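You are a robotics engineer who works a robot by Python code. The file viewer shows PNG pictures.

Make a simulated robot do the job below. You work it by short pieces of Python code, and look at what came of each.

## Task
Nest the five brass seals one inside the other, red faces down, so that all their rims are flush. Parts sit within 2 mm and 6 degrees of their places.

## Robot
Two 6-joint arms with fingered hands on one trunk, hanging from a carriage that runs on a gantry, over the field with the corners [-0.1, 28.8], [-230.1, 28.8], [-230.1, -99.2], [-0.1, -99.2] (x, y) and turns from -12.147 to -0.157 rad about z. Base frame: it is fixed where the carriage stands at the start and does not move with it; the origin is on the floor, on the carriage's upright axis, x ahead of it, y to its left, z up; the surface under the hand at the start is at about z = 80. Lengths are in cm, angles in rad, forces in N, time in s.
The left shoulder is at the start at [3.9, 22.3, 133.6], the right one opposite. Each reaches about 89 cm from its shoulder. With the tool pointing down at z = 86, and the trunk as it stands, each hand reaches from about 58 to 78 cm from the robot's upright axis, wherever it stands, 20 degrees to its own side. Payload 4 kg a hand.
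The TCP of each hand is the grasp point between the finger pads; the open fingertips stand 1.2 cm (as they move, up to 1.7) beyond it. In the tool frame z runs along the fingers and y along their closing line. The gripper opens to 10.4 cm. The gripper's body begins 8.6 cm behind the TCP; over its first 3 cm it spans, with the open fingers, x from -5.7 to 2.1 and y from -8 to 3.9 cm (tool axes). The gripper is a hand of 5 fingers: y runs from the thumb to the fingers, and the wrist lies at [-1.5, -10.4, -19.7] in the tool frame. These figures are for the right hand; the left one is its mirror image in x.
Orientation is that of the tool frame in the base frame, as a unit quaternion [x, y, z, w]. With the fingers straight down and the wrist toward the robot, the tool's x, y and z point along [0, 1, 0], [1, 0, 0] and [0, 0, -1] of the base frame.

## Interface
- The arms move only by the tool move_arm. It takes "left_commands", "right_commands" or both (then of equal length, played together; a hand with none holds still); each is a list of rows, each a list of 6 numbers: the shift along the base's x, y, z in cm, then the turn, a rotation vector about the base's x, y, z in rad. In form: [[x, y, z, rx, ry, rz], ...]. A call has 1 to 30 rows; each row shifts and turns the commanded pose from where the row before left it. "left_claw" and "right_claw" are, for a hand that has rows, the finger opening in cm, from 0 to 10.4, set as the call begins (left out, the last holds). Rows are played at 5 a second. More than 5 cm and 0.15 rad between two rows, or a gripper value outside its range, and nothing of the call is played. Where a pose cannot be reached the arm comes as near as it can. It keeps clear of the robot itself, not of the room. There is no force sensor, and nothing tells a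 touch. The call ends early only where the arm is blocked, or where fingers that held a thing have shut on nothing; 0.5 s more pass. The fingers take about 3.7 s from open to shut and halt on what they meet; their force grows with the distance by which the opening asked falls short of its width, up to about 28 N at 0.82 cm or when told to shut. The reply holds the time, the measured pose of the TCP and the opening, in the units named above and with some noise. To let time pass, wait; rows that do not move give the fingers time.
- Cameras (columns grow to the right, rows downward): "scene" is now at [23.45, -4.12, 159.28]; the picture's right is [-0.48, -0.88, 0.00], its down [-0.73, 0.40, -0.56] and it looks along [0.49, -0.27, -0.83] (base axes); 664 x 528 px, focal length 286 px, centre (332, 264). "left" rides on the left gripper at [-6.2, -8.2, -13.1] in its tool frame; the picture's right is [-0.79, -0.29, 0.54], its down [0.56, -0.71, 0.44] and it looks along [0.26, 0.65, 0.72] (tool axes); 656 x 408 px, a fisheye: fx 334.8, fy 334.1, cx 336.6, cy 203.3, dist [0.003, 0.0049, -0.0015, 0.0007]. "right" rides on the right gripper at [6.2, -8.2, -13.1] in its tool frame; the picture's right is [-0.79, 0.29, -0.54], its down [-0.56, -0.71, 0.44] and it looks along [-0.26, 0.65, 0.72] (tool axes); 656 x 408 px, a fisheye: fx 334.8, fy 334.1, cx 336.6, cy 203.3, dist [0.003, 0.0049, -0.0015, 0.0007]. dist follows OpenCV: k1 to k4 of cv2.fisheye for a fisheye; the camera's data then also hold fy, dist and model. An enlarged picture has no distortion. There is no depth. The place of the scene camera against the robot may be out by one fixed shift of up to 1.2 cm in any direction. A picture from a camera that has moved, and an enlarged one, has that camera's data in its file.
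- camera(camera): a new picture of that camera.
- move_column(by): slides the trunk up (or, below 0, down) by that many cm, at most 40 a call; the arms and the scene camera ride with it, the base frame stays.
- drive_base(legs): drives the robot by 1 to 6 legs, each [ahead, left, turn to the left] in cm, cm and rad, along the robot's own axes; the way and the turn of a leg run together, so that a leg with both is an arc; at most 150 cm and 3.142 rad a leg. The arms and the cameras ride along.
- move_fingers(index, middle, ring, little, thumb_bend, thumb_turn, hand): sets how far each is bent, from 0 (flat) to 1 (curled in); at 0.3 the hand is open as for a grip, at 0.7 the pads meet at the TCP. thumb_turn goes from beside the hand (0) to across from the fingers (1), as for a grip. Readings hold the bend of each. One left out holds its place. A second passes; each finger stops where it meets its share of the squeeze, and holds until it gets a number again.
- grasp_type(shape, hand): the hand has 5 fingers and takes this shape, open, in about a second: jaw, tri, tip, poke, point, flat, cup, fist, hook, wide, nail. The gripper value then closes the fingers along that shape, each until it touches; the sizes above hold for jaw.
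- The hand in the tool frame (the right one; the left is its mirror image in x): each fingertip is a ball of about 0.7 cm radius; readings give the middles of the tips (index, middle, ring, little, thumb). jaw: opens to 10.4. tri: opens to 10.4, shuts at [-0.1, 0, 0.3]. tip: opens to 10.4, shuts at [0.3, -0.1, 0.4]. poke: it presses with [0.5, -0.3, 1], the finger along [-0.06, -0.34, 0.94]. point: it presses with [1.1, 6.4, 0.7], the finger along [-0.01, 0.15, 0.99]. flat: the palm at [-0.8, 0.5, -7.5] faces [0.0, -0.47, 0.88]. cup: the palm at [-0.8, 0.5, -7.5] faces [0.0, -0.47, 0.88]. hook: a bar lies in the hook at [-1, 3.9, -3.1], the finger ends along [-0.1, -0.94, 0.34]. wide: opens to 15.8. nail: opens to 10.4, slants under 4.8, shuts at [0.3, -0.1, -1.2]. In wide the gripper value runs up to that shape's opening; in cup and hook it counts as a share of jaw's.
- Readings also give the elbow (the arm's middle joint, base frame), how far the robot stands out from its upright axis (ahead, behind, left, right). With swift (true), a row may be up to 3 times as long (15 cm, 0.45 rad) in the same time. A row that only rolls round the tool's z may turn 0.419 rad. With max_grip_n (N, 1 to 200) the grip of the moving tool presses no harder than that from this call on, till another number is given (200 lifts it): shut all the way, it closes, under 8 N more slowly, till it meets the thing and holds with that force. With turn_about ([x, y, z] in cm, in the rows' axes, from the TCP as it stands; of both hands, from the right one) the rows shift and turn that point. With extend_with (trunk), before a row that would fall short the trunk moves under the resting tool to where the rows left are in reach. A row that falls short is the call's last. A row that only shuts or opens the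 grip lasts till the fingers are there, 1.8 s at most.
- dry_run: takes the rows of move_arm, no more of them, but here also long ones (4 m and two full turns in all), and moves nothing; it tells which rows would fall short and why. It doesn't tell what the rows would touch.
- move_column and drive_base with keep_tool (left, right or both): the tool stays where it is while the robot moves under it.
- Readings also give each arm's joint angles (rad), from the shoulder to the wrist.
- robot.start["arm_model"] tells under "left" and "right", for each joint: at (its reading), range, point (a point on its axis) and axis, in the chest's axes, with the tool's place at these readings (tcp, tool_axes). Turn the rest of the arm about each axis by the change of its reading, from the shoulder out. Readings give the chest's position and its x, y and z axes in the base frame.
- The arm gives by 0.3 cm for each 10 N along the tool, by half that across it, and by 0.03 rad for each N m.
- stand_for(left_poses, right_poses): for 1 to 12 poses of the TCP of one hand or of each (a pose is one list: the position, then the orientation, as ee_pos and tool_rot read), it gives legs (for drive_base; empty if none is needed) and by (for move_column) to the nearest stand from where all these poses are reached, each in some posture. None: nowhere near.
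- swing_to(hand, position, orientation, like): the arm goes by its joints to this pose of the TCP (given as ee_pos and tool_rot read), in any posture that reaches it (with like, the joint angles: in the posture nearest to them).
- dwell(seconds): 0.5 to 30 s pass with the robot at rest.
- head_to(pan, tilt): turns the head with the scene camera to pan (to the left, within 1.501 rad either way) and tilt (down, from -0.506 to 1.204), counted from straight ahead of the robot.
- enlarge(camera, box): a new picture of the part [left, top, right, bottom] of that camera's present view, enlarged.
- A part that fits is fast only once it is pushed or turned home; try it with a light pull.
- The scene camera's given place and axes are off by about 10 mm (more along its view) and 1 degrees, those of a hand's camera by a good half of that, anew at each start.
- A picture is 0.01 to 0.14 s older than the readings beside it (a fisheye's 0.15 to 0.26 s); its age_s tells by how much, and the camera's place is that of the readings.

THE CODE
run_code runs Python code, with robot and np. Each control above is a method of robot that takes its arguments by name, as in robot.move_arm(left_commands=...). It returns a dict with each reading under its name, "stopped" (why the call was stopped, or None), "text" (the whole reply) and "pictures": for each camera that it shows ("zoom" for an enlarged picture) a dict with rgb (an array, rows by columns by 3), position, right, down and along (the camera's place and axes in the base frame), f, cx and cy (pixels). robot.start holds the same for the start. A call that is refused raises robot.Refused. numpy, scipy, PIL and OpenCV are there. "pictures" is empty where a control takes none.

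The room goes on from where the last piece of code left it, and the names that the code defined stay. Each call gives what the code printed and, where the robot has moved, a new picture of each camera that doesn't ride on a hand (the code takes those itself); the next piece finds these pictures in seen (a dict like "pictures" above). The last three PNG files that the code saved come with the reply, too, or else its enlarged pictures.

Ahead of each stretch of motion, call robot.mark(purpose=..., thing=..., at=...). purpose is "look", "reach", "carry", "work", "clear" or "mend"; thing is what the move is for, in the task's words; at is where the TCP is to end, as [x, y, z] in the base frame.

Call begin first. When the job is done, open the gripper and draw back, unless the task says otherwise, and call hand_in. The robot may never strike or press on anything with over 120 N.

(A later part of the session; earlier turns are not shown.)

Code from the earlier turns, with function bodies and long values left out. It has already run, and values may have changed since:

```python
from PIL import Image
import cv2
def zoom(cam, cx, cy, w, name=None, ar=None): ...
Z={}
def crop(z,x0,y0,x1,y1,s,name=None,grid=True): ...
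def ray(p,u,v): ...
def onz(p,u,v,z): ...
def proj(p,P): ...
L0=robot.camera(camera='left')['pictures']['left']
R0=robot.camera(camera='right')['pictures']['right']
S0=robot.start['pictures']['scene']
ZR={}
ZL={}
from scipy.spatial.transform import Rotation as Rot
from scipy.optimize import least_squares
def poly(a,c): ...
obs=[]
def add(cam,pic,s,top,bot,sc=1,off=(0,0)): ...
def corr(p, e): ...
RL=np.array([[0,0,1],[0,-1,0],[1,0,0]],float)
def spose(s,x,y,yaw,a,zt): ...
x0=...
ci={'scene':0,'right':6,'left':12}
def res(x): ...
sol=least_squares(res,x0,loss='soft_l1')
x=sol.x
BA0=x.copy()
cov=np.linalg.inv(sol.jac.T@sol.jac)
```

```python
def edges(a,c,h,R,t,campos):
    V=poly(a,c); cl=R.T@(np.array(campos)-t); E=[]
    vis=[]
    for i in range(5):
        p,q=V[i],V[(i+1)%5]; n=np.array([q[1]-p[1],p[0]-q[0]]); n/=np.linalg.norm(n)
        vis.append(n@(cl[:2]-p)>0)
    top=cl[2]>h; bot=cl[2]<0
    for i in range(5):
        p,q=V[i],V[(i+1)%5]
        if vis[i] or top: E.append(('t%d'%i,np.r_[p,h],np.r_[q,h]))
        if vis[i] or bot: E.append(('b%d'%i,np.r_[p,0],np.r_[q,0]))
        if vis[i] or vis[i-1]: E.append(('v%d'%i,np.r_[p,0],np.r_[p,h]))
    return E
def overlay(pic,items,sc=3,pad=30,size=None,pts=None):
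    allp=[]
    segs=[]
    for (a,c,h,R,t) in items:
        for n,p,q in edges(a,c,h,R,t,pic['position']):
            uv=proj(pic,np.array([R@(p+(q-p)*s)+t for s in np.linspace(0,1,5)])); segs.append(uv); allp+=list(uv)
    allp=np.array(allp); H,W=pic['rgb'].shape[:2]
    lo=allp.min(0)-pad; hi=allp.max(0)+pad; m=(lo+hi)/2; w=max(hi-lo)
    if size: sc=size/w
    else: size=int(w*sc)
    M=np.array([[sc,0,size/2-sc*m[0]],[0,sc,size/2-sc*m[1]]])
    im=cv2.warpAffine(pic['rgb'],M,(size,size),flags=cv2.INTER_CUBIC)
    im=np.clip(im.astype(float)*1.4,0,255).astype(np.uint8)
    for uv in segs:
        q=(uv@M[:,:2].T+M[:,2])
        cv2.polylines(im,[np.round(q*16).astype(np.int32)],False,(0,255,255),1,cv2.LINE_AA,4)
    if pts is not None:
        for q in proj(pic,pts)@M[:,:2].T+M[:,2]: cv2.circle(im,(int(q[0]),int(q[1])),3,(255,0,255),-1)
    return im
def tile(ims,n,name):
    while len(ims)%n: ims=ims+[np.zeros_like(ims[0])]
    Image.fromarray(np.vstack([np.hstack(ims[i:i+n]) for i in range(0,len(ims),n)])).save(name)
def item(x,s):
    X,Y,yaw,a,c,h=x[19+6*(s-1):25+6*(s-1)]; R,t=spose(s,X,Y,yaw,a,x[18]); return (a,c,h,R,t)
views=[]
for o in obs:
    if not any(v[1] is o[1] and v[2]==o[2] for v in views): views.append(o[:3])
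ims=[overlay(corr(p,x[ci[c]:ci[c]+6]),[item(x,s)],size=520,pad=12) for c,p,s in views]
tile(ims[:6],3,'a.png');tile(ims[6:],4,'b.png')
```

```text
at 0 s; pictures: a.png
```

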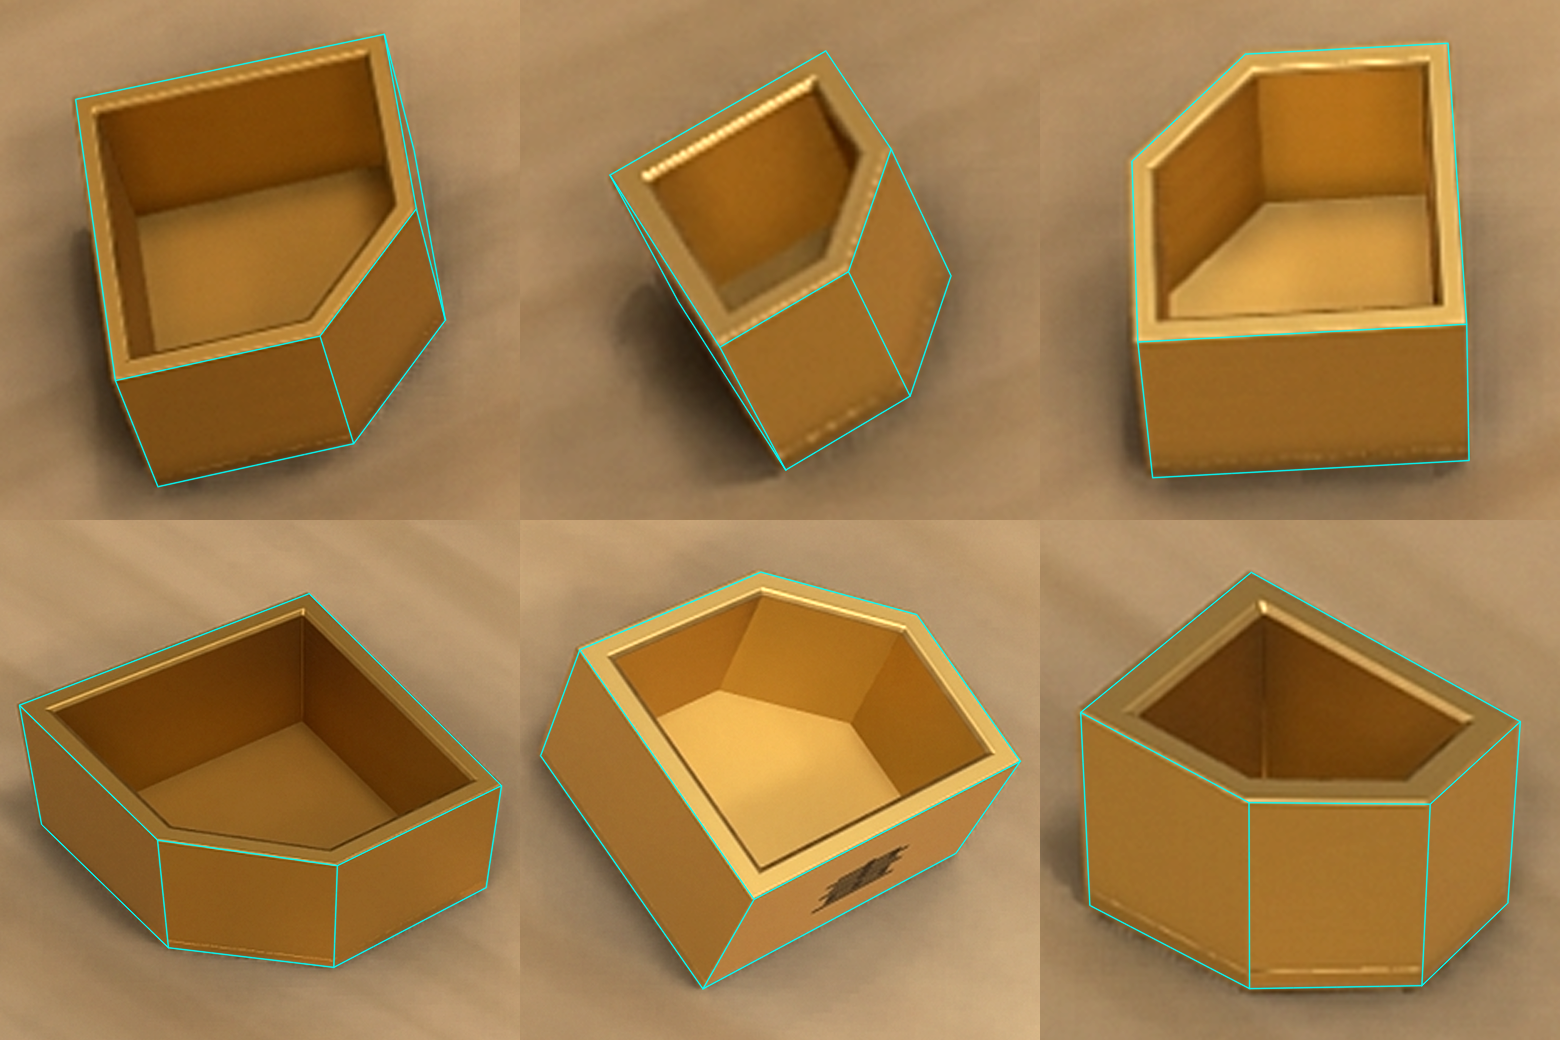

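View /workdir/runs/start0/b.png

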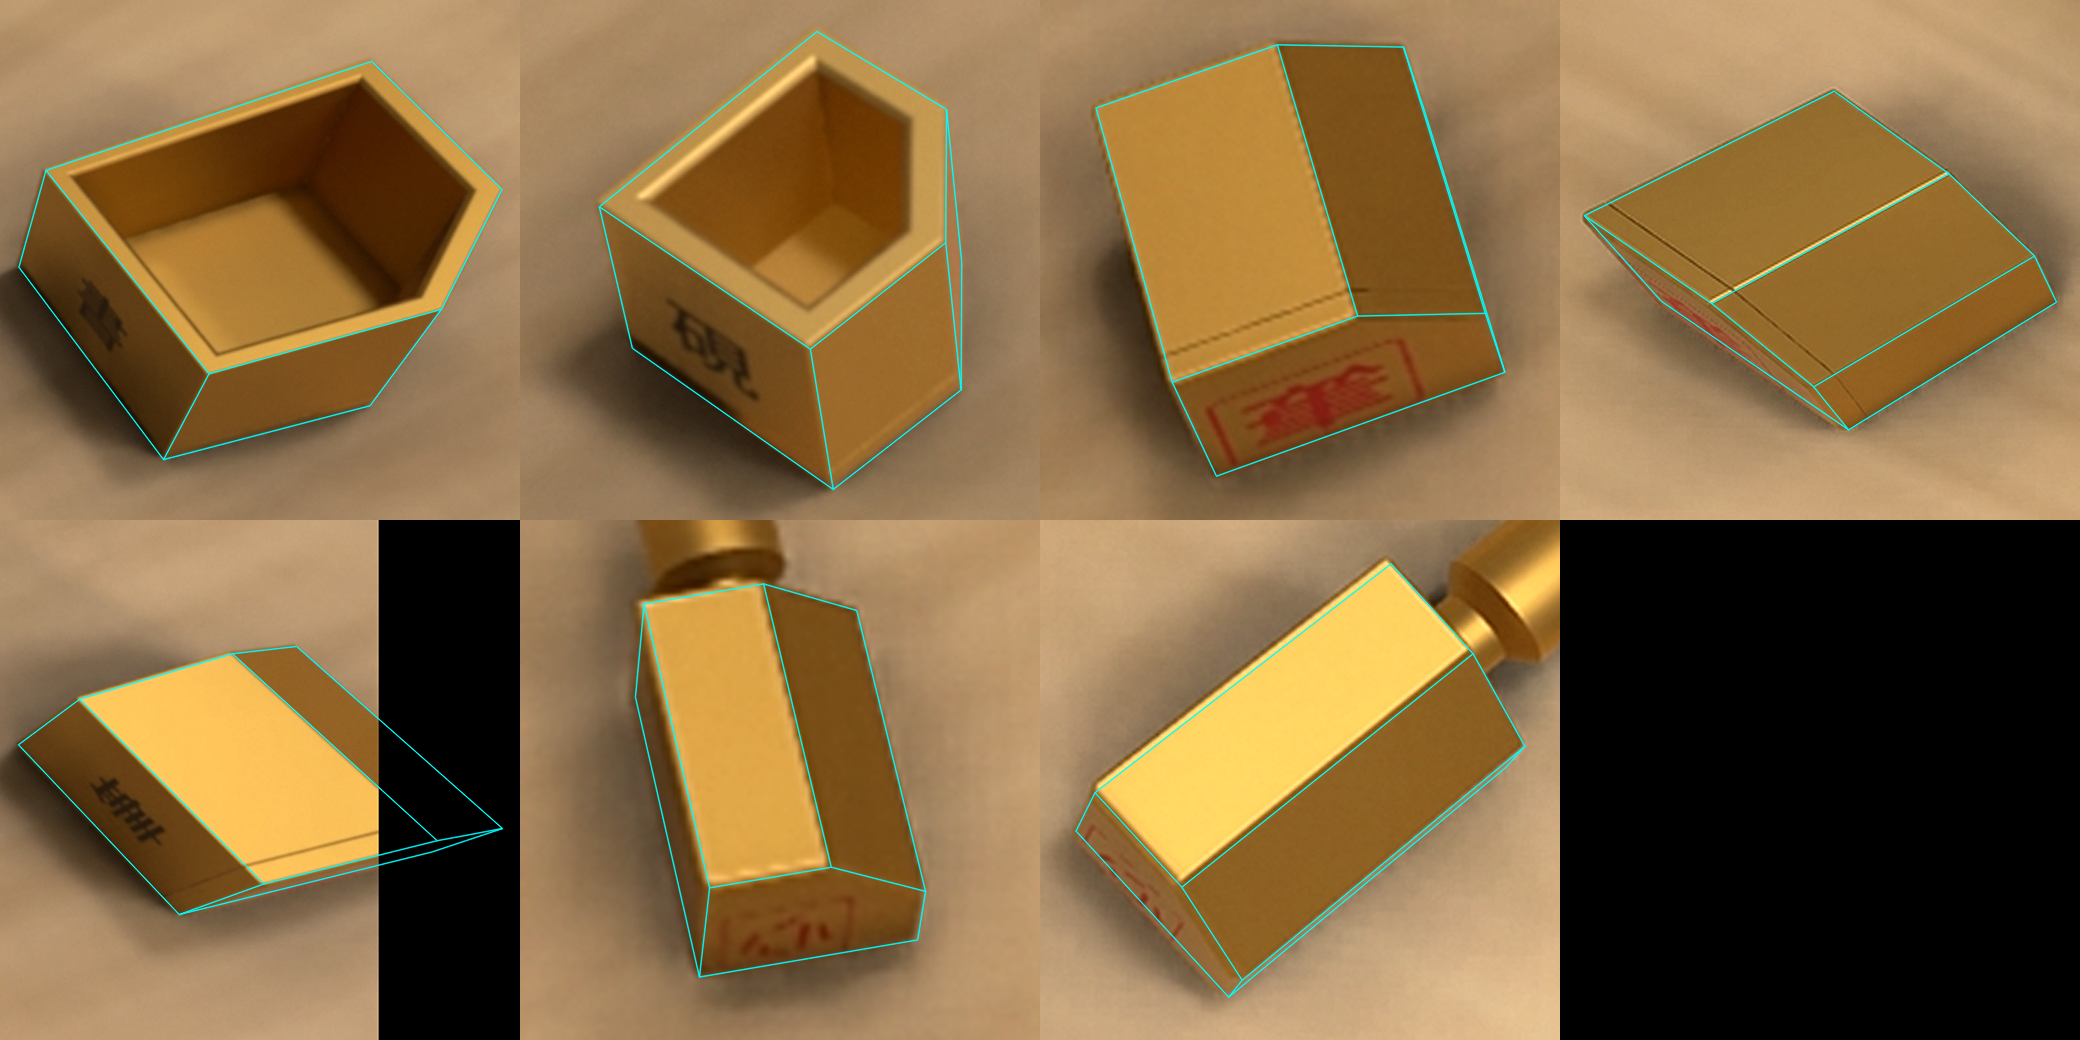

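```python
def rectify(pic,R,t,h,half,size=700,gain=1.4):
    g=np.linspace(-half,half,size); X,Y=np.meshgrid(g,-g)
    P=np.c_[X.ravel(),Y.ravel(),np.full(X.size,h)]@R.T+t
    uv=proj(pic,P).astype(np.float32)
    im=cv2.remap(pic['rgb'],uv[:,0].reshape(size,size),uv[:,1].reshape(size,size),cv2.INTER_CUBIC)
    return np.clip(im*gain,0,255).astype(np.uint8)
a,c,h,R,t=item(x,2); im2=rectify(corr(ZR['s2'],x[6:12]),R,t,h,3.0,601)
a,c,h,R,t=item(x,1); im1=rectify(corr(ZR['s1'],x[6:12]),R,t,h,3.0,601)
tile([im1,im2],2,'a.png')
g=im2[...,1].astype(float)
print('x-', [(round((i-300)/100,2),int(g[300:400,i].mean())) for i in range(56,120,2)])
print('x+', [(round((i-300)/100,2),int(g[300:400,i].mean())) for i in range(484,548,2)])
print('y+', [(round((300-i)/100,2),int(g[i,200:300].mean())) for i in range(56,120,2)])
print('y-', [(round((300-i)/100,2),int(g[i,200:300].mean())) for i in range(484,548,2)])
```

```text
x- [(-2.44, 110), (-2.42, 110), (-2.4, 110), (-2.38, 101), (-2.36, 114), (-2.34, 171), (-2.32, 199), (-2.3, 189), (-2.28, 188), (-2.26, 190), (-2.24, 190), (-2.22, 191), (-2.2, 191), (-2.18, 191), (-2.16, 191), (-2.14, 191), (-2.12, 190), (-2.1, 194), (-2.08, 195), (-2.06, 160), (-2.04, 103), (-2.02, 77), (-2.0, 112), (-1.98, 174), (-1.96, 192), (-1.94, 183), (-1.92, 182), (-1.9, 183), (-1.88, 182), (-1.86, 183), (-1.84, 183), (-1.82, 183)]
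x+ [(1.84, 97), (1.86, 97), (1.88, 97), (1.9, 97), (1.92, 94), (1.94, 99), (1.96, 112), (1.98, 117), (2.0, 115), (2.02, 136), (2.04, 182), (2.06, 205), (2.08, 186), (2.1, 171), (2.12, 173), (2.14, 177), (2.16, 178), (2.18, 178), (2.2, 178), (2.22, 178), (2.24, 178), (2.26, 178), (2.28, 179), (2.3, 183), (2.32, 175), (2.34, 150), (2.36, 138), (2.38, 147), (2.4, 152), (2.42, 150), (2.44, 150), (2.46, 150)]
y+ [(2.44, 135), (2.42, 134), (2.4, 124), (2.38, 128), (2.36, 156), (2.34, 176), (2.32, 176), (2.3, 172), (2.28, 172), (2.26, 173), (2.24, 173), (2.22, 173), (2.2, 173), (2.18, 173), (2.16, 172), (2.14, 167), (2.12, 173), (2.1, 205), (2.08, 219), (2.06, 172), (2.04, 119), (2.02, 108), (2.0, 107), (1.98, 97), (1.96, 94), (1.94, 99), (1.92, 101), (1.9, 100), (1.88, 100), (1.86, 101), (1.84, 101), (1.82, 101)]
y- [(-1.84, 164), (-1.86, 164), (-1.88, 163), (-1.9, 167), (-1.92, 174), (-1.94, 151), (-1.96, 95), (-1.98, 59), (-2.0, 76), (-2.02, 132), (-2.04, 186), (-2.06, 202), (-2.08, 196), (-2.1, 193), (-2.12, 194), (-2.14, 194), (-2.16, 194), (-2.18, 195), (-2.2, 195), (-2.22, 195), (-2.24, 193), (-2.26, 193), (-2.28, 206), (-2.3, 202), (-2.32, 157), (-2.34, 119), (-2.36, 122), (-2.38, 130), (-2.4, 128), (-2.42, 128), (-2.44, 128), (-2.46, 128)]
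at 0 s; pictures: a.png
```

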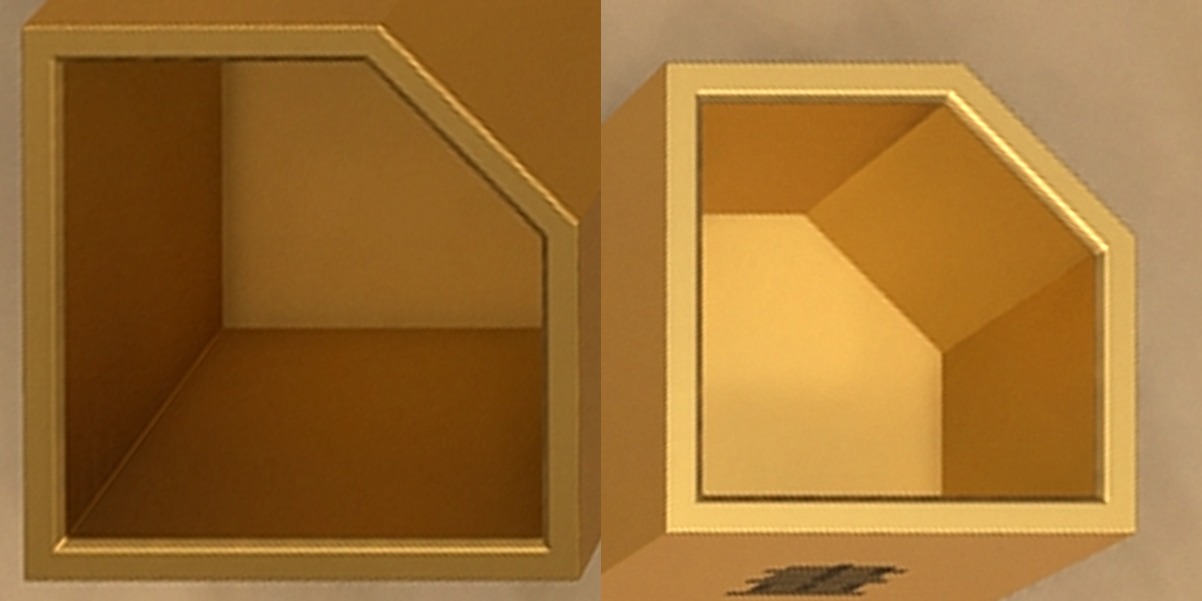

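```python
AM=robot.start['arm_model']
def rodr(ax,t):
    K=np.array([[0,-ax[2],ax[1]],[ax[2],0,-ax[0]],[-ax[1],ax[0],0]]); return np.eye(3)+np.sin(t)*K+(1-np.cos(t))*K@K
J=[0,1,3,4,5,6]
for hnd in AM:
    m=AM[hnd]; m['ax']=[np.array(a)/max(np.linalg.norm(a),1e-9) for a in m['axis']]; m['pt']=np.array(m['point']); m['rg']=np.array(m['range'])
    m['R0']=Rot.from_matrix(np.array(m['tool_axes']).T).as_matrix()
def fk(hnd,q):
    m=AM[hnd]; R=np.eye(3); t=np.zeros(3); axs=[];pts=[]
    for j in J:
        axs.append(R@m['ax'][j]); pts.append(R@m['pt'][j]+t)
        Rj=rodr(m['ax'][j],q[j]-m['at'][j]); t=t+R@(m['pt'][j]-Rj@m['pt'][j]); R=R@Rj
    return R@m['R0'],R@np.array(m['tcp'])+t,np.array(axs),np.array(pts)
def ik(hnd,Rt,pt,q0,it=40):
    m=AM[hnd]; q=np.array(q0,float)
    for _ in range(it):
        R,p,axs,pts=fk(hnd,q)
        e=np.r_[pt-p,20*Rot.from_matrix(Rt@R.T).as_rotvec()]
        if np.linalg.norm(e)<0.01: break
        Jm=np.vstack([np.cross(axs,p-pts).T,20*axs.T])
        dq=np.linalg.solve(Jm.T@Jm+0.5*np.eye(6),Jm.T@e); dq*=min(1,0.5/np.abs(dq).max())
        q[J]=np.clip(q[J]+dq,m['rg'][J,0],m['rg'][J,1])
    return q,np.linalg.norm(e)
def margin(hnd,q):
    rg=AM[hnd]['rg']; return np.minimum(q-rg[:,0],rg[:,1]-q)[J].min()
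def tochest(st,R,p):
    Rc=Rot.from_euler('z',st[3]).as_matrix(); return Rc.T@R,Rc.T@(np.array(p)-np.array(st[:3]))
def toolR(yaw,tilt=0,pitch=0):
    # yaw (deg): direction of tool y ; tilt (deg) about tool y ; pitch about tool x
    y=np.array([np.cos(np.radians(yaw)),np.sin(np.radians(yaw)),0]); z=np.array([0,0,-1.]); R=np.c_[np.cross(y,z),y,z]
    return R@Rot.from_euler('y',tilt,degrees=True).as_matrix()@Rot.from_euler('x',pitch,degrees=True).as_matrix()
rng=np.random.default_rng(0)
def allik(hnd,st,R,p,n=14):
    Rt,pt=tochest(st,R,p); out=[]
    for i in range(n):
        q0=np.array([0.6,0.2,0,1.0,rng.uniform(-2.5,2.5),rng.uniform(-1.8,1.8),rng.uniform(-2.5,2.5)])
        q,e=ik(hnd,Rt,pt,q0)
        if e<0.05 and not any(np.abs(q-o).max()<0.1 for o in out): out.append(q)
    return out
print(toolR(82,35)) 
for st in [(-0.15,0,133.66,0),(-0.15,0,125,0)]:
  print(st)
  for hnd in ['right']:
    for nm,R,p in [('s2 65',toolR(65),(64.8,-21.8,83.3)),('s1 -105',toolR(-105),(64.6,-8.7,86)),('s2 155',toolR(155),(64.8,-21.8,83.3)),('s1 -15',toolR(-15),(64.6,-8.7,86)),('s2 -115',toolR(-115),(64.8,-21.8,83.3)),('s1 75',toolR(75),(64.6,-8.7,86)),('s2 -25',toolR(-25),(64.8,-21.8,83.3)),('s1 165',toolR(165),(64.6,-8.7,86)),
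        ('s3',toolR(82,35),(54,-5,81.3)),('s3 in',toolR(75,-55),(64.6,-8.7,87)),('s5',toolR(72,35),(54,-25.5,81)),('s4 8',toolR(8),(75.4,-1,82.6)),('s4 98',toolR(98),(75.4,-1,82.6))]:
        print(hnd,nm,[(q.round(2).tolist(),round(margin(hnd,q),2)) for q in allik(hnd,st,R,p)])
```

```text
[[-0.811  0.139 -0.568]
 [ 0.114  0.99   0.08 ]
 [ 0.574  0.    -0.819]]
(-0.15, 0, 133.66, 0)
right s2 65 [([0.92, 0.07, 0.0, 0.47, 0.69, -1.2, -1.38], np.float64(0.43))]
right s1 -105 []
right s2 155 []
right s1 -15 [([0.54, -0.38, 0.0, 0.94, -0.67, -0.96, 0.6], np.float64(0.02)), ([0.53, -0.18, 0.0, 1.18, 2.76, 1.1, -2.77], np.float64(0.1))]
right s2 -115 []
right s1 75 [([0.93, -0.13, 0.0, 0.53, 0.55, -1.26, -1.33], np.float64(0.27))]
right s2 -25 [([0.53, -0.17, 0.0, 0.96, -0.53, -0.96, 0.67], np.float64(0.23))]
right s1 165 []
right s3 []
right s3 in [([0.27, -0.3, 0.0, 1.4, 0.31, -0.71, -1.86], np.float64(0.1)), ([0.28, -0.07, 0.0, 1.17, -2.38, 0.56, 1.01], np.float64(0.34))]
right s5 []
right s4 8 []
right s4 98 []
(-0.15, 0, 125, 0)
right s2 65 [([0.83, 0.24, 0.0, 0.64, -2.34, 1.36, 1.72], np.float64(0.52)), ([0.8, 0.08, 0.0, 0.98, 0.65, -1.51, -1.14], np.float64(0.48))]
right s1 -105 []
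right s2 155 []
right s1 -15 [([0.56, -0.2, 0.0, 1.39, 2.77, 1.33, -2.86], np.float64(0.09))]
right s2 -115 []
right s1 75 [([0.85, -0.15, 0.0, 0.95, 0.5, -1.56, -1.15], np.float64(0.25)), ([0.88, 0.03, 0.0, 0.67, -2.49, 1.42, 1.75], np.float64(0.37))]
right s2 -25 [([0.55, -0.2, 0.0, 1.22, -0.49, -1.21, 0.53], np.float64(0.2))]
right s1 165 []
right s3 []
right s3 in [([0.3, -0.06, 0.0, 1.46, -2.6, 0.81, 1.3], np.float64(0.26)), ([0.29, -0.36, 0.0, 1.62, 0.18, -0.95, -1.76], np.float64(0.04))]
right s5 []
right s4 8 []
right s4 98 []
at 0 s; pictures: none, as the robot has not moved
```

```python
import time
def bfk(hnd,Q):
    m=AM[hnd]; N=len(Q); R=np.tile(np.eye(3),(N,1,1)); t=np.zeros((N,3)); axs=[];pts=[]
    for j in J:
        ax=m['ax'][j]; axs.append(R@ax); pts.append(R@m['pt'][j]+t)
        K=np.array([[0,-ax[2],ax[1]],[ax[2],0,-ax[0]],[-ax[1],ax[0],0]]); th=(Q[:,j]-m['at'][j])[:,None,None]
        Rj=np.eye(3)+np.sin(th)*K+(1-np.cos(th))*(K@K)
        t=t+np.einsum('nij,nj->ni',R,m['pt'][j]-Rj@m['pt'][j]); R=R@Rj
    return R@m['R0'],R@np.array(m['tcp'])+t,np.stack(axs,1),np.stack(pts,1)
def bik(hnd,Rt,pt,Q,it=30):
    m=AM[hnd]; Q=Q.copy()
    for _ in range(it):
        R,p,axs,pts=bfk(hnd,Q)
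        e=np.c_[pt-p,20*Rot.from_matrix(Rt@R.transpose(0,2,1)).as_rotvec()]
        Jt=np.concatenate([np.cross(axs,p[:,None]-pts),20*axs],2)
        dq=np.linalg.solve(Jt@Jt.transpose(0,2,1)+0.5*np.eye(6),(Jt@e[...,None]))[...,0]
        dq*=np.minimum(1,0.5/np.abs(dq).max(1).clip(1e-9))[:,None]
        Q[:,J]=np.clip(Q[:,J]+dq,m['rg'][J,0],m['rg'][J,1])
    return Q,np.linalg.norm(e,axis=1)
def pathscore(hnd,ST,poses,ret=False):
    seeds=np.array([[0.6,0.2,0,1.0,a,b,c] for a,b,c in [(0,-1.2,0),(0,-1.2,2),(0,-1.2,-2),(2,1.2,-1.5),(-2,1.2,1.5),(1,-1.2,-2.5),(-1,-1.2,2.5)]])
    n=len(seeds); S=np.repeat(ST,n,0); Q=np.tile(seeds,(len(ST),1)); Rc=Rot.from_euler('z',S[:,3:4]).as_matrix().transpose(0,2,1)
    sc=np.full(len(S),9.); QQ=[]
    for i,(R,p) in enumerate(poses):
        Qn,e=bik(hnd,Rc@R,np.einsum('nij,nj->ni',Rc,np.array(p)-S[:,:3]),Q,22 if i==0 else 7)
        rg=AM[hnd]['rg']; mg=np.minimum(Qn-rg[:,0],rg[:,1]-Qn); mg[:,3]=np.minimum(mg[:,3],Qn[:,3]-0.35); mg=np.minimum(mg[:,J].min(1),np.abs(Qn[:,5])-0.1)
        sc=np.minimum(sc,np.where(e<0.1,mg,-e)); Q=Qn; QQ.append(Q)
    sc=sc.reshape(-1,n)
    if ret: return sc,np.array(QQ)
    return sc.max(1)
P1=np.array([64.6,-8.7,88.5])
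def lin(y0,t0,p0,y1,t1,p1,n=7): return [(toolR(y0+(y1-y0)*s,t0+(t1-t0)*s),np.array(p0)*(1-s)+np.array(p1)*s) for s in np.linspace(0,1,n)]
p2=(64.8,-21.8,83.3);p3=(54.3,-5.2,81.3);p4=(75.4,-1,82.5);p5=(53.5,-25.4,81)
tasks={}
for y0 in (-25,65,155,-115):
    for d in (-170,190): tasks['2:%d%+d'%(y0,d)]=lin(y0,0,p2,y0+d,0,P1,8)
tasks['3:+']=lin(82,40,p3,75,-50,P1,5); tasks['3:-']=lin(-98,-40,p3,-105,50,P1,5)
tasks['5:+']=lin(72,40,p5,75,-50,P1,5); tasks['5:-']=lin(-108,-40,p5,-105,50,P1,5)
for y0 in (8,98,-82): tasks['4:%d'%y0]=lin(y0,0,p4,y0-23,0,P1,2)
ST=np.array([(-0.15,y,z,h) for y in (-36,-24,-12,0,12,24) for z in (112,122,133) for h in (0,-0.4,-0.8,-1.2)])
t0=time.time();RES={}
for hnd in ('left','right'):
    RES[hnd]=np.array([pathscore(hnd,ST,v) for v in tasks.values()]).T
    print(hnd,list(tasks))
    for s,r in zip(ST,RES[hnd]):
        if (r[:8].max()>0)*1+(r[8:10].max()>0)+(r[10:12].max()>0)+(r[12:].max()>0)>=(4 if hnd=='left' else 3): print(s[1:],' '.join('%4.2f'%v if v>0 else '  . ' for v in r))
print(time.time()-t0)
```

```text
left ['2:-25-170', '2:-25+190', '2:65-170', '2:65+190', '2:155-170', '2:155+190', '2:-115-170', '2:-115+190', '3:+', '3:-', '5:+', '5:-', '4:8', '4:98', '4:-82']
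[-36.  133.   -0.4]   .    .  0.24   .    .    .    .  0.29 0.11   .  0.08   .  0.51   .    . 
[  0.  122.   -0.8]   .    .  0.16   .    .    .    .    .    .  0.21   .  0.17 0.37   .  0.46
right ['2:-25-170', '2:-25+190', '2:65-170', '2:65+190', '2:155-170', '2:155+190', '2:-115-170', '2:-115+190', '3:+', '3:-', '5:+', '5:-', '4:8', '4:98', '4:-82']
4.713976144790649
at 0 s; pictures: none, as the robot has not moved
```

```python
tasks['3:+']=lin(82,45,p3,75,-45,P1,5); tasks['3:-']=lin(-98,-35,p3,-105,55,P1,5)
tasks['5:+']=lin(72,45,p5,75,-45,P1,5); tasks['5:-']=lin(-108,-35,p5,-105,55,P1,5)
ST=np.array([(xx,y,z,h) for xx in (-0.15,) for y in range(-54,25,6) for z in (112,119,126,133.66,140) for h in (0,-0.2,-0.4,-0.6,-0.8,-1.0,-1.2,-1.5)])
t0=time.time()
r=np.array([pathscore('left',ST,v) for v in tasks.values()]).T; RL_=r
print(time.time()-t0, list(tasks))
for nm,tot in (('+',np.min([r[:,:8].max(1),r[:,8],r[:,10],r[:,12:].max(1)],0)),('-',np.min([r[:,:8].max(1),r[:,9],r[:,11],r[:,12:].max(1)],0))):
    print(nm)
    for i in np.argsort(-tot)[:12]: print(ST[i],' '.join('%4.2f'%v if v>0 else '  . ' for v in r[i]))
for k,nm in enumerate(tasks):
    print(nm,[(ST[i,1:].tolist(),round(float(r[i,k]),2)) for i in np.argsort(-r[:,k])[:4]])
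```

```text
15.559283971786499 ['2:-25-170', '2:-25+190', '2:65-170', '2:65+190', '2:155-170', '2:155+190', '2:-115-170', '2:-115+190', '3:+', '3:-', '5:+', '5:-', '4:8', '4:98', '4:-82']
+
[ -0.15 -42.   133.66  -0.4 ]   .    .  0.13   .    .    .    .    .    .    .  0.02   .  0.29   .    . 
[ -0.15 -30.   140.    -0.8 ]   .    .  0.26   .    .    .    .  0.29 0.11   .    .    .  0.33   .    . 
[ -0.15 -42.   126.    -0.2 ]   .    .    .    .    .    .    .    .  0.05   .  0.03   .  0.31   .    . 
[ -0.15 -36.   133.66  -0.6 ]   .    .  0.37   .    .    .    .  0.20 0.00   .    .    .  0.39   .    . 
[ -0.15 -36.   133.66  -0.4 ]   .    .  0.25   .    .    .    .  0.22   .    .    .    .  0.48   .    . 
[ -0.15 -36.   140.    -0.8 ]   .    .  0.14   .    .    .    .  0.22   .    .    .    .    .    .    . 
[ -0.15 -42.   133.66  -0.6 ]   .    .  0.31   .    .    .    .  0.29 0.08   .    .    .    .    .    . 
[ -0.15 -30.   133.66  -0.6 ]   .    .  0.37   .    .    .    .  0.16   .    .    .    .  0.69   .    . 
[ -0.15 -24.   140.    -1.  ] 0.10   .    .    .    .    .    .  0.18   .    .    .    .    .    .    . 
[ -0.15 -18.   140.    -1.  ] 0.01   .  0.13   .    .    .    .  0.16   .    .    .    .  0.25   .    . 
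[ -0.15 -24.   133.66  -0.6 ]   .    .  0.39   .    .    .    .  0.14   .  0.13   .  0.13 0.68   .    . 
[ -0.15 -12.   140.    -1.2 ] 0.15   .    .    .    .    .  0.01 0.17   .    .    .    .    .  0.20   . 
-
[ -0.15   6.   126.    -1.  ]   .    .  0.22   .    .    .    .    .    .  0.40   .  0.32 0.47   .  0.72
[ -0.15  -6.   126.    -0.8 ]   .    .  0.17   .    .    .    .    .    .  0.26   .  0.16 0.52   .  0.57
[ -0.15 -18.   126.    -0.6 ]   .    .  0.23   .    .    .    .    .    .  0.13   .  0.16 0.54   .  0.36
[ -0.15 -24.   133.66  -0.6 ]   .    .  0.39   .    .    .    .  0.14   .  0.13   .  0.13 0.68   .    . 
[ -0.15   0.   126.    -0.8 ]   .    .  0.23   .    .    .    .    .    .  0.30   .  0.12 0.49   .  0.43
[ -0.15 -12.   126.    -0.6 ]   .    .  0.24   .    .    .    .  0.00   .  0.15   .  0.12 0.53   .  0.29
[ -0.15   0.   119.    -0.8 ]   .    .  0.10   .    .    .    .    .    .  0.27   .  0.17 0.28   .  0.41
[ -0.15  12.   112.    -1.  ]   .    .  0.07   .    .    .    .    .    .  0.32   .  0.15 0.09   .  0.40
[ -0.15   6.   112.    -0.8 ]   .    .  0.10   .    .    .    .    .    .  0.16   .  0.07 0.14   .  0.25
[ -0.15 -12.   119.    -0.6 ]   .    .  0.12   .    .    .    .    .    .  0.07   .  0.09 0.33   .  0.27
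[ -0.15   6.   133.66  -1.2 ]   .    .  0.28   .    .    .    .    .    .  0.08   .  0.07 0.61   .  0.53
[ -0.15  -6.   119.    -0.6 ]   .    .  0.14   .    .    .    .    .    .  0.08   .  0.06 0.32   .  0.26
2:-25-170 [([12.0, 140.0, -1.5], 0.18), ([-12.0, 140.0, -1.2], 0.15), ([6.0, 140.0, -1.5], 0.12), ([-18.0, 140.0, -1.2], 0.11)]
2:-25+190 [([-42.0, 140.0, -0.8], 0.1), ([-30.0, 140.0, -0.6], -0.68), ([-48.0, 133.66, -0.6], -0.7), ([-36.0, 140.0, -0.6], -1.19)]
2:65-170 [([-30.0, 140.0, -0.6], 0.49), ([-18.0, 140.0, -0.8], 0.46), ([-36.0, 140.0, -0.6], 0.46), ([-24.0, 140.0, -0.8], 0.44)]
2:65+190 [([-30.0, 140.0, -1.2], 0.04), ([-18.0, 140.0, -1.2], 0.03), ([-24.0, 140.0, -1.2], 0.01), ([-42.0, 133.66, -1.0], -0.13)]
2:155-170 [([-36.0, 133.66, -0.6], -0.13), ([-42.0, 133.66, -0.6], -1.06), ([-54.0, 126.0, -0.4], -1.23), ([-48.0, 126.0, -0.4], -1.67)]
2:155+190 [([-6.0, 126.0, -0.8], -2.13), ([0.0, 126.0, -1.0], -2.19), ([-18.0, 126.0, -0.6], -2.36), ([6.0, 119.0, -1.0], -2.61)]
2:-115-170 [([-12.0, 112.0, -1.0], 0.24), ([0.0, 112.0, -1.2], 0.23), ([-6.0, 112.0, -1.0], 0.1), ([6.0, 133.66, -1.5], 0.09)]
2:-115+190 [([-42.0, 133.66, -0.6], 0.29), ([-30.0, 140.0, -0.8], 0.29), ([-30.0, 140.0, -0.6], 0.24), ([-30.0, 133.66, -0.4], 0.23)]
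3:+ [([-54.0, 126.0, -0.4], 0.14), ([-30.0, 140.0, -0.8], 0.11), ([-54.0, 119.0, -0.2], 0.1), ([-42.0, 133.66, -0.6], 0.08)]
3:- [([24.0, 126.0, -1.2], 0.56), ([24.0, 119.0, -1.2], 0.51), ([18.0, 126.0, -1.2], 0.5), ([18.0, 133.66, -1.0], 0.47)]
5:+ [([-54.0, 133.66, -0.4], 0.15), ([-48.0, 133.66, -0.4], 0.12), ([-54.0, 126.0, -0.2], 0.07), ([-54.0, 119.0, 0.0], 0.06)]
5:- [([12.0, 126.0, -1.2], 0.35), ([6.0, 126.0, -1.0], 0.32), ([6.0, 119.0, -1.0], 0.18), ([0.0, 119.0, -0.8], 0.17)]
4:8 [([6.0, 140.0, -1.2], 0.81), ([0.0, 140.0, -1.0], 0.76), ([-6.0, 140.0, -1.0], 0.75), ([24.0, 133.66, -1.5], 0.72)]
4:98 [([-12.0, 133.66, -1.2], 0.37), ([-24.0, 133.66, -1.0], 0.24), ([-18.0, 126.0, -1.0], 0.24), ([-6.0, 126.0, -1.2], 0.22)]
4:-82 [([18.0, 126.0, -1.2], 0.81), ([0.0, 126.0, -1.0], 0.77), ([-12.0, 126.0, -0.8], 0.76), ([-12.0, 119.0, -0.8], 0.75)]
at 0 s; pictures: none, as the robot has not moved
```

```python
Pin=np.array([64.6,-8.7,85.8])
keys=[(65,0,(64.8,-21.8,92)),(65,0,p2),(65,0,(64.8,-21.8,89)),(-20,0,(64.7,-15,90)),(-105,0,P1),(-105,0,Pin),(-105,0,P1),(-98,-20,(54.3,-5.2,82)),(-105,70,P1+[0,0,2]),(-105,70,Pin),(-82,0,(75.4,-1,90)),(-82,0,p4),(-105,0,P1),(-108,-30,p5),(-105,60,P1)]
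seq=[]
for a_,b_ in zip(keys[:-1],keys[1:]):
    n=int(max(abs(a_[0]-b_[0]),abs(a_[1]-b_[1]))/20)+2
    seq+=lin(*a_,*b_,n)[(1 if seq else 0):]
ST=np.array([(-0.3,y,z,h) for y in range(-18,25,3) for z in (120,123,126,129,131,133.66,137) for h in (-0.6,-0.7,-0.8,-0.9,-1.0,-1.1,-1.2,-1.3)])
sc,QQ=pathscore('left',ST,seq,True)
QQ=QQ.reshape(len(seq),len(ST),7,7)
sc2=np.where(QQ[0,:,:,5]<0,sc,-9)
for nm,s_ in (('any',sc),('neg',sc2)):
    print(nm)
    for i in np.argsort(-s_.max(1))[:8]: print(ST[i],s_[i].max().round(2),QQ[0,i,s_[i].argmax()])
    for i in [i for i in np.argsort(-s_.max(1)) if ST[i,2]==133.66][:4]: print(ST[i],s_[i].max().round(2),QQ[0,i,s_[i].argmax()])
i=np.argmax(sc2.max(1)); print(QQ[:,i,sc2[i].argmax()].round(2))
z1=zoom('scene',110,340,240); z2=zoom('scene',420,230,150); z3=zoom('scene',140,440,220)
tile([z1['rgb'],z2['rgb'],z3['rgb']],2,'a.png')
```

```text
any
[ -0.3  -9.  129.   -0.6] 0.17 [ 0.797 -0.208  0.     0.872 -0.784 -1.836  1.745]
[ -0.3 -12.  129.   -0.6] 0.15 [ 0.73  -0.172  0.     1.003 -0.782 -1.86   1.675]
[ -0.3  -6.  126.   -0.6] 0.14 [ 0.895 -0.244  0.     0.778 -0.788 -1.865  1.775]
[ -0.3  -6.  129.   -0.7] 0.13 [ 0.792 -0.143  0.     0.898 -0.735 -1.881  1.782]
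[ -0.3 -15.  129.   -0.6] 0.12 [ 0.672 -0.132  0.     1.115 -0.769 -1.879  1.614]
[ -0.3  -9.  126.   -0.6] 0.11 [ 0.819 -0.212  0.     0.928 -0.8   -1.894  1.693]
[ -0.3  -3.  126.   -0.7] 0.1 [ 0.893 -0.178  0.     0.799 -0.743 -1.905  1.809]
[ -0.3  -9.  131.   -0.7] 0.1 [ 0.708 -0.105  0.     0.992 -0.721 -1.868  1.751]
[ -0.3  -12.   133.66  -0.7 ] 0.01 [ 0.627 -0.064  0.     1.053 -0.691 -1.836  1.743]
[ -0.3   -6.   133.66  -0.8 ] -0.01 [ 0.686 -0.036  0.     0.954 -0.648 -1.856  1.842]
[ -0.3   -9.   133.66  -0.7 ] -0.01 [ 0.696 -0.103  0.     0.929 -0.706 -1.81   1.8  ]
[ -0.3   -9.   133.66  -0.8 ] -0.18 [ 0.613  0.003  0.     1.081 -0.631 -1.886  1.79 ]
neg
[ -0.3  -9.  129.   -0.6] 0.17 [ 0.797 -0.208  0.     0.872 -0.784 -1.836  1.745]
[ -0.3 -12.  129.   -0.6] 0.15 [ 0.73  -0.172  0.     1.003 -0.782 -1.86   1.675]
[ -0.3  -6.  126.   -0.6] 0.14 [ 0.895 -0.244  0.     0.778 -0.788 -1.865  1.775]
[ -0.3  -6.  129.   -0.7] 0.13 [ 0.792 -0.143  0.     0.898 -0.735 -1.881  1.782]
[ -0.3 -15.  129.   -0.6] 0.12 [ 0.672 -0.132  0.     1.115 -0.769 -1.879  1.614]
[ -0.3  -9.  126.   -0.6] 0.11 [ 0.819 -0.212  0.     0.928 -0.8   -1.894  1.693]
[ -0.3  -3.  126.   -0.7] 0.1 [ 0.893 -0.178  0.     0.799 -0.743 -1.905  1.809]
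[ -0.3  -9.  131.   -0.7] 0.1 [ 0.708 -0.105  0.     0.992 -0.721 -1.868  1.751]
[ -0.3  -12.   133.66  -0.7 ] 0.01 [ 0.627 -0.064  0.     1.053 -0.691 -1.836  1.743]
[ -0.3   -6.   133.66  -0.8 ] -0.01 [ 0.686 -0.036  0.     0.954 -0.648 -1.856  1.842]
[ -0.3   -9.   133.66  -0.7 ] -0.01 [ 0.696 -0.103  0.     0.929 -0.706 -1.81   1.8  ]
[ -0.3   -9.   133.66  -0.8 ] -0.18 [ 0.613  0.003  0.     1.081 -0.631 -1.886  1.79 ]
[[ 0.8  -0.21  0.    0.87 -0.78 -1.84  1.75]
 [ 0.8  -0.19  0.    0.6  -0.74 -1.63  1.93]
 [ 0.78 -0.2   0.    0.8  -0.77 -1.77  1.8 ]
 [ 0.64 -0.2   0.    1.07 -0.81 -1.66  1.45]
 [ 0.53 -0.17  0.    1.28 -0.75 -1.55  1.12]
 [ 0.44 -0.13  0.    1.46 -0.6  -1.46  0.8 ]
 [ 0.37 -0.05  0.    1.61 -0.37 -1.42  0.5 ]
 [ 0.33  0.06  0.    1.71 -0.09 -1.41  0.23]
 [ 0.3   0.2   0.    1.76  0.22 -1.41 -0.  ]
 [ 0.3   0.33  0.    1.75  0.52 -1.41 -0.25]
 [ 0.33  0.43  0.    1.68  0.79 -1.45 -0.53]
 [ 0.39  0.48  0.    1.57  0.99 -1.55 -0.84]
 [ 0.48  0.49  0.    1.43  1.09 -1.7  -1.15]
 [ 0.47  0.47  0.    1.36  1.06 -1.66 -1.21]
 [ 0.48  0.49  0.    1.43  1.09 -1.7  -1.15]
 [ 0.36  0.51  0.    1.48  1.17 -1.72 -1.01]
 [ 0.25  0.53  0.    1.5   1.25 -1.71 -0.9 ]
 [ 0.13  0.57  0.    1.74  1.16 -1.51 -0.97]
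 [ 0.01  0.6   0.    1.91  1.02 -1.28 -1.06]
 [-0.09  0.59  0.    2.    0.88 -1.02 -1.19]
 [-0.17  0.56  0.    2.01  0.78 -0.73 -1.38]
 [-0.21  0.52  0.    1.96  0.85 -0.43 -1.7 ]
 [-0.19  0.47  0.    1.84  1.03 -0.39 -1.94]
 [-0.07  0.54  0.    1.84  0.8  -0.69 -1.42]
 [ 0.11  0.61  0.    1.74  0.89 -0.99 -1.19]
 [ 0.35  0.64  0.    1.49  1.02 -1.27 -1.09]
 [ 0.68  0.62  0.    1.03  1.06 -1.5  -1.1 ]
 [ 0.76  0.55  0.    0.7   1.01 -1.35 -1.32]
 [ 0.55  0.54  0.    1.16  1.07 -1.53 -1.19]
 [ 0.48  0.49  0.    1.43  1.09 -1.7  -1.15]
 [ 0.61  0.24  0.    1.18  0.91 -1.82 -1.09]
 [ 0.87  0.05  0.    0.55  0.79 -1.71 -1.15]
 [ 0.55  0.11  0.    1.24  0.79 -1.75 -1.1 ]
 [ 0.36  0.19  0.    1.58  0.77 -1.62 -1.17]
 [ 0.18  0.3   0.    1.8   0.78 -1.37 -1.27]
 [ 0.    0.42  0.    1.92  0.79 -1.02 -1.4 ]
 [-0.15  0.53  0.    1.94  0.85 -0.6  -1.58]]
Traceback (most recent call last):
  File "code11", line 17, in <module>
    z1=zoom('scene',110,340,240); z2=zoom('scene',420,230,150); z3=zoom('scene',140,440,220)
  File "code2", line 6, in zoom
    r=robot.enlarge(camera=cam, box=[cx-w/2,cy-h/2,cx+w/2,cy+h/2])
Refused: -10.0 is not a number from 0 to 664
at 0 s; pictures: none, as the robot has not moved
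```

```python
z1=zoom('scene',120,340,240); z2=zoom('scene',420,230,150); z3=zoom('scene',160,440,220)
Image.fromarray(np.hstack([z1['rgb'],z2['rgb'],z3['rgb']])).save('a.png')
rr=[robot.camera(camera='left') for i in range(6)]
print(rr[0]['text'])
for r in rr: print({k:r[k] for k in r if k in('left_ee_pos','left_tool_rot','time')}, r['pictures']['left']['position'],r['pictures']['left']['along'])
```

```text
taken
{} [ 52.38  12.57 123.86] [ 0.646  0.257 -0.718]
{} [ 52.38  12.57 123.86] [ 0.646  0.257 -0.718]
{} [ 52.38  12.57 123.86] [ 0.646  0.257 -0.718]
{} [ 52.38  12.57 123.86] [ 0.646  0.257 -0.718]
{} [ 52.38  12.57 123.86] [ 0.646  0.257 -0.718]
{} [ 52.38  12.57 123.86] [ 0.646  0.257 -0.718]
at 0 s; pictures: a.png
```

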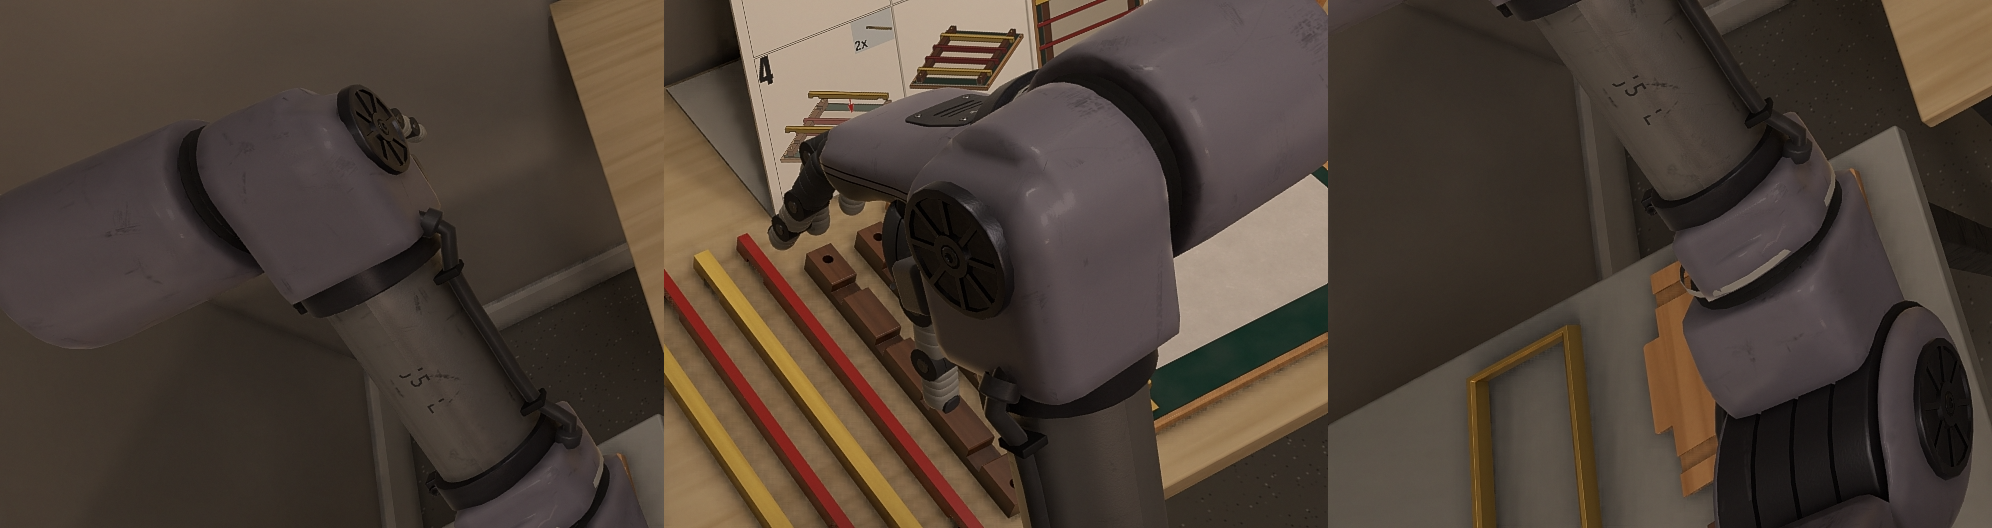

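```python
Sc=corr(S0,BA0[:6])
print([onz(Sc,u,v,130.5).round(1) for u,v in [(0,345),(0,313),(30,368),(70,292),(85,348),(140,292)]])
print([onz(Sc,u,v,133).round(1) for u,v in [(495,185),(478,165),(498,205),(410,230)]])
print(proj(corr(z2,BA0[:6]),R0['position']))
st=np.array([[-0.3,-8,129,-0.65]])
sc,QQ=pathscore('left',st,seq,True); k=np.where(QQ[0,:,5]<0,sc[0],-9).argmax(); print(sc)
for (R,p),q in zip(seq,QQ[:,k]):
    _,_,axs,pts=fk('left',q); Rc=Rot.from_euler('z',st[0,3]).as_matrix()
    w=Rc@pts[4]+st[0,:3]; e=Rc@pts[2]+st[0,:3]; hs=w-17*Rc@axs[4]
    print(p.round(1),'wrist',w.round(0),'housing',hs.round(0),'elbow',e.round(0),'cam',(p+R@[-6.2,-8.2,-13.1]).round(1))
z4=zoom('scene',415,265,110,'a.png')
```

```text
[array([ 50.9,  24.6, 130.5]), array([ 55.5,  25.1, 130.5]), array([ 46.4,  21.5, 130.5]), array([ 54.6,  17.6, 130.5]), array([ 46. ,  16.3, 130.5]), array([ 50.4,  10. , 130.5])]
[array([ 42.1, -38.3, 133. ]), array([ 46.6, -39.5, 133. ]), array([ 39. , -35.7, 133. ]), array([ 41.1, -22.8, 133. ])]
[[245.072 295.601]]
[[  0.144   0.144 -62.921 -52.533 -52.511 -62.921   0.144]]
[ 64.8 -21.8  92. ] wrist [ 59. -31. 112.] housing [ 67. -20. 122.] elbow [ 34. -13. 107.] cam [ 67.  -31.9 105.1]
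[ 64.8 -21.8  83.3] wrist [ 59. -31. 103.] housing [ 70. -22. 113.] elbow [ 34. -13. 107.] cam [ 67.  -31.9  96.4]
[ 64.8 -21.8  89. ] wrist [ 59. -31. 109.] housing [ 68. -20. 119.] elbow [ 33. -13. 107.] cam [ 67.  -31.9 102.1]
[ 64.8 -20.4  89.2] wrist [ 57. -27. 109.] housing [ 64. -16. 119.] elbow [ 31. -11. 103.] cam [ 63.9 -30.7 102.3]
[ 64.8 -19.1  89.4] wrist [ 55. -23. 109.] housing [ 62. -11. 118.] elbow [ 29.  -8. 101.] cam [ 60.9 -28.6 102.5]
[ 64.7 -17.7  89.6] wrist [ 54. -19. 109.] housing [ 61.  -5. 117.] elbow [28. -5. 99.] cam [ 58.3 -25.7 102.7]
[ 64.7 -16.4  89.8] wrist [ 54. -14. 110.] housing [ 62.  -0. 115.] elbow [28. -2. 98.] cam [ 56.2 -22.1 102.9]
[ 64.7 -15.   90. ] wrist [ 55. -10. 110.] housing [ 65.   4. 113.] elbow [29.  3. 97.] cam [ 54.9 -18.  103.1]
[ 64.7 -13.7  89.7] wrist [ 57.  -6. 109.] housing [ 68.   7. 110.] elbow [31.  7. 98.] cam [ 54.4 -13.8 102.8]
[ 64.7 -12.5  89.4] wrist [ 60.  -3. 109.] housing [ 72.   9. 107.] elbow [33. 11. 99.] cam [ 54.8  -9.5 102.5]
[ 64.6 -11.2  89.1] wrist [ 63.  -1. 109.] housing [ 75.  10. 104.] elbow [ 35.  14. 101.] cam [ 56.1  -5.5 102.2]
[ 64.6 -10.   88.8] wrist [ 66.   1. 109.] housing [ 77.  11. 101.] elbow [ 37.  14. 102.] cam [ 58.1  -2.  101.9]
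[64.6 -8.7 88.5] wrist [ 69.   1. 108.] housing [79. 11. 99.] elbow [ 39.  13. 104.] cam [ 60.7   0.8 101.6]
[64.6 -8.7 85.8] wrist [ 69.   1. 106.] housing [78. 11. 96.] elbow [ 39.  12. 103.] cam [60.7  0.8 98.9]
[64.6 -8.7 88.5] wrist [ 69.   1. 108.] housing [79. 11. 99.] elbow [ 39.  13. 104.] cam [ 60.7   0.8 101.6]
[59.4 -7.  85.2] wrist [ 66.   2. 104.] housing [76. 12. 94.] elbow [ 37.  15. 102.] cam [57.3  1.8 99.2]
[54.3 -5.2 82. ] wrist [ 64.   4. 100.] housing [73. 13. 89.] elbow [ 35.  18. 102.] cam [54.1  3.1 96.4]
[56.4 -5.9 83.7] wrist [ 60.   4. 103.] housing [72. 13. 95.] elbow [ 33.  21. 102.] cam [52.   3.1 97. ]
[58.4 -6.6 85.4] wrist [ 56.   4. 105.] housing [70. 13. 99.] elbow [ 31.  23. 102.] cam [50.6  3.2 96.3]
[60.5 -7.3 87.1] wrist [ 53.   5. 104.] housing [ 67.  14. 101.] elbow [ 28.  25. 102.] cam [50.   3.3 94.5]
[62.5 -8.  88.8] wrist [ 51.   6. 102.] housing [ 64.  16. 100.] elbow [ 25.  25. 101.] cam [50.7  3.3 92. ]
[64.6 -8.7 90.5] wrist [50.  6. 99.] housing [63. 17. 95.] elbow [ 24.  25. 100.] cam [52.8  3.  89.2]
[64.6 -8.7 85.8] wrist [50.  6. 94.] housing [61. 17. 86.] elbow [23. 23. 99.] cam [52.8  3.  84.5]
[67.3 -6.8 86.8] wrist [ 54.   6. 100.] housing [67. 17. 97.] elbow [ 27.  23. 100.] cam [54.6  3.6 89.9]
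[70.  -4.8 87.9] wrist [ 61.   6. 105.] housing [ 73.  18. 102.] elbow [ 33.  22. 102.] cam [57.9  4.1 95.1]
[72.7 -2.9 89. ] wrist [ 68.   7. 108.] housing [ 78.  19. 102.] elbow [ 38.  19. 105.] cam [62.5  4.9 99.6]
[75.4 -1.  90. ] wrist [ 75.  10. 110.] housing [ 82.  22. 101.] elbow [ 44.  14. 109.] cam [ 68.1   6.3 103.1]
[75.4 -1.  82.5] wrist [ 75.  10. 102.] housing [79. 23. 93.] elbow [ 44.  11. 108.] cam [68.1  6.3 95.6]
[70.  -4.8 85.5] wrist [ 72.   5. 105.] housing [80. 17. 96.] elbow [ 41.  13. 105.] cam [64.3  3.7 98.6]
[64.6 -8.7 88.5] wrist [ 69.   1. 108.] housing [79. 11. 99.] elbow [ 39.  13. 104.] cam [ 60.7   0.8 101.6]
[ 59.  -17.   84.8] wrist [ 68.  -9. 103.] housing [77.  1. 93.] elbow [ 38.   3. 103.] cam [58.9 -8.4 99. ]
[ 53.5 -25.4  81. ] wrist [ 67. -19.  97.] housing [73. -8. 86.] elbow [ 40.  -6. 107.] cam [ 57.2 -18.   95.4]
[ 55.7 -22.1  82.5] wrist [ 64. -14. 101.] housing [74. -4. 91.] elbow [ 35.  -0. 101.] cam [ 55.  -13.2  96.6]
[ 57.9 -18.7  84. ] wrist [ 60.  -9. 104.] housing [72.  1. 95.] elbow [32.  6. 98.] cam [53.1 -8.7 96.4]
[ 60.2 -15.4  85.5] wrist [ 57.  -4. 104.] housing [69.  6. 98.] elbow [30. 12. 97.] cam [51.9 -4.4 94.9]
[ 62.4 -12.   87. ] wrist [ 54.   1. 103.] housing [66. 11. 98.] elbow [27. 19. 98.] cam [51.7 -0.5 92.6]
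[64.6 -8.7 88.5] wrist [ 52.   6. 100.] housing [64. 16. 96.] elbow [ 25.  24. 100.] cam [52.8  3.  89.7]
at 0 s; pictures: a.png
```

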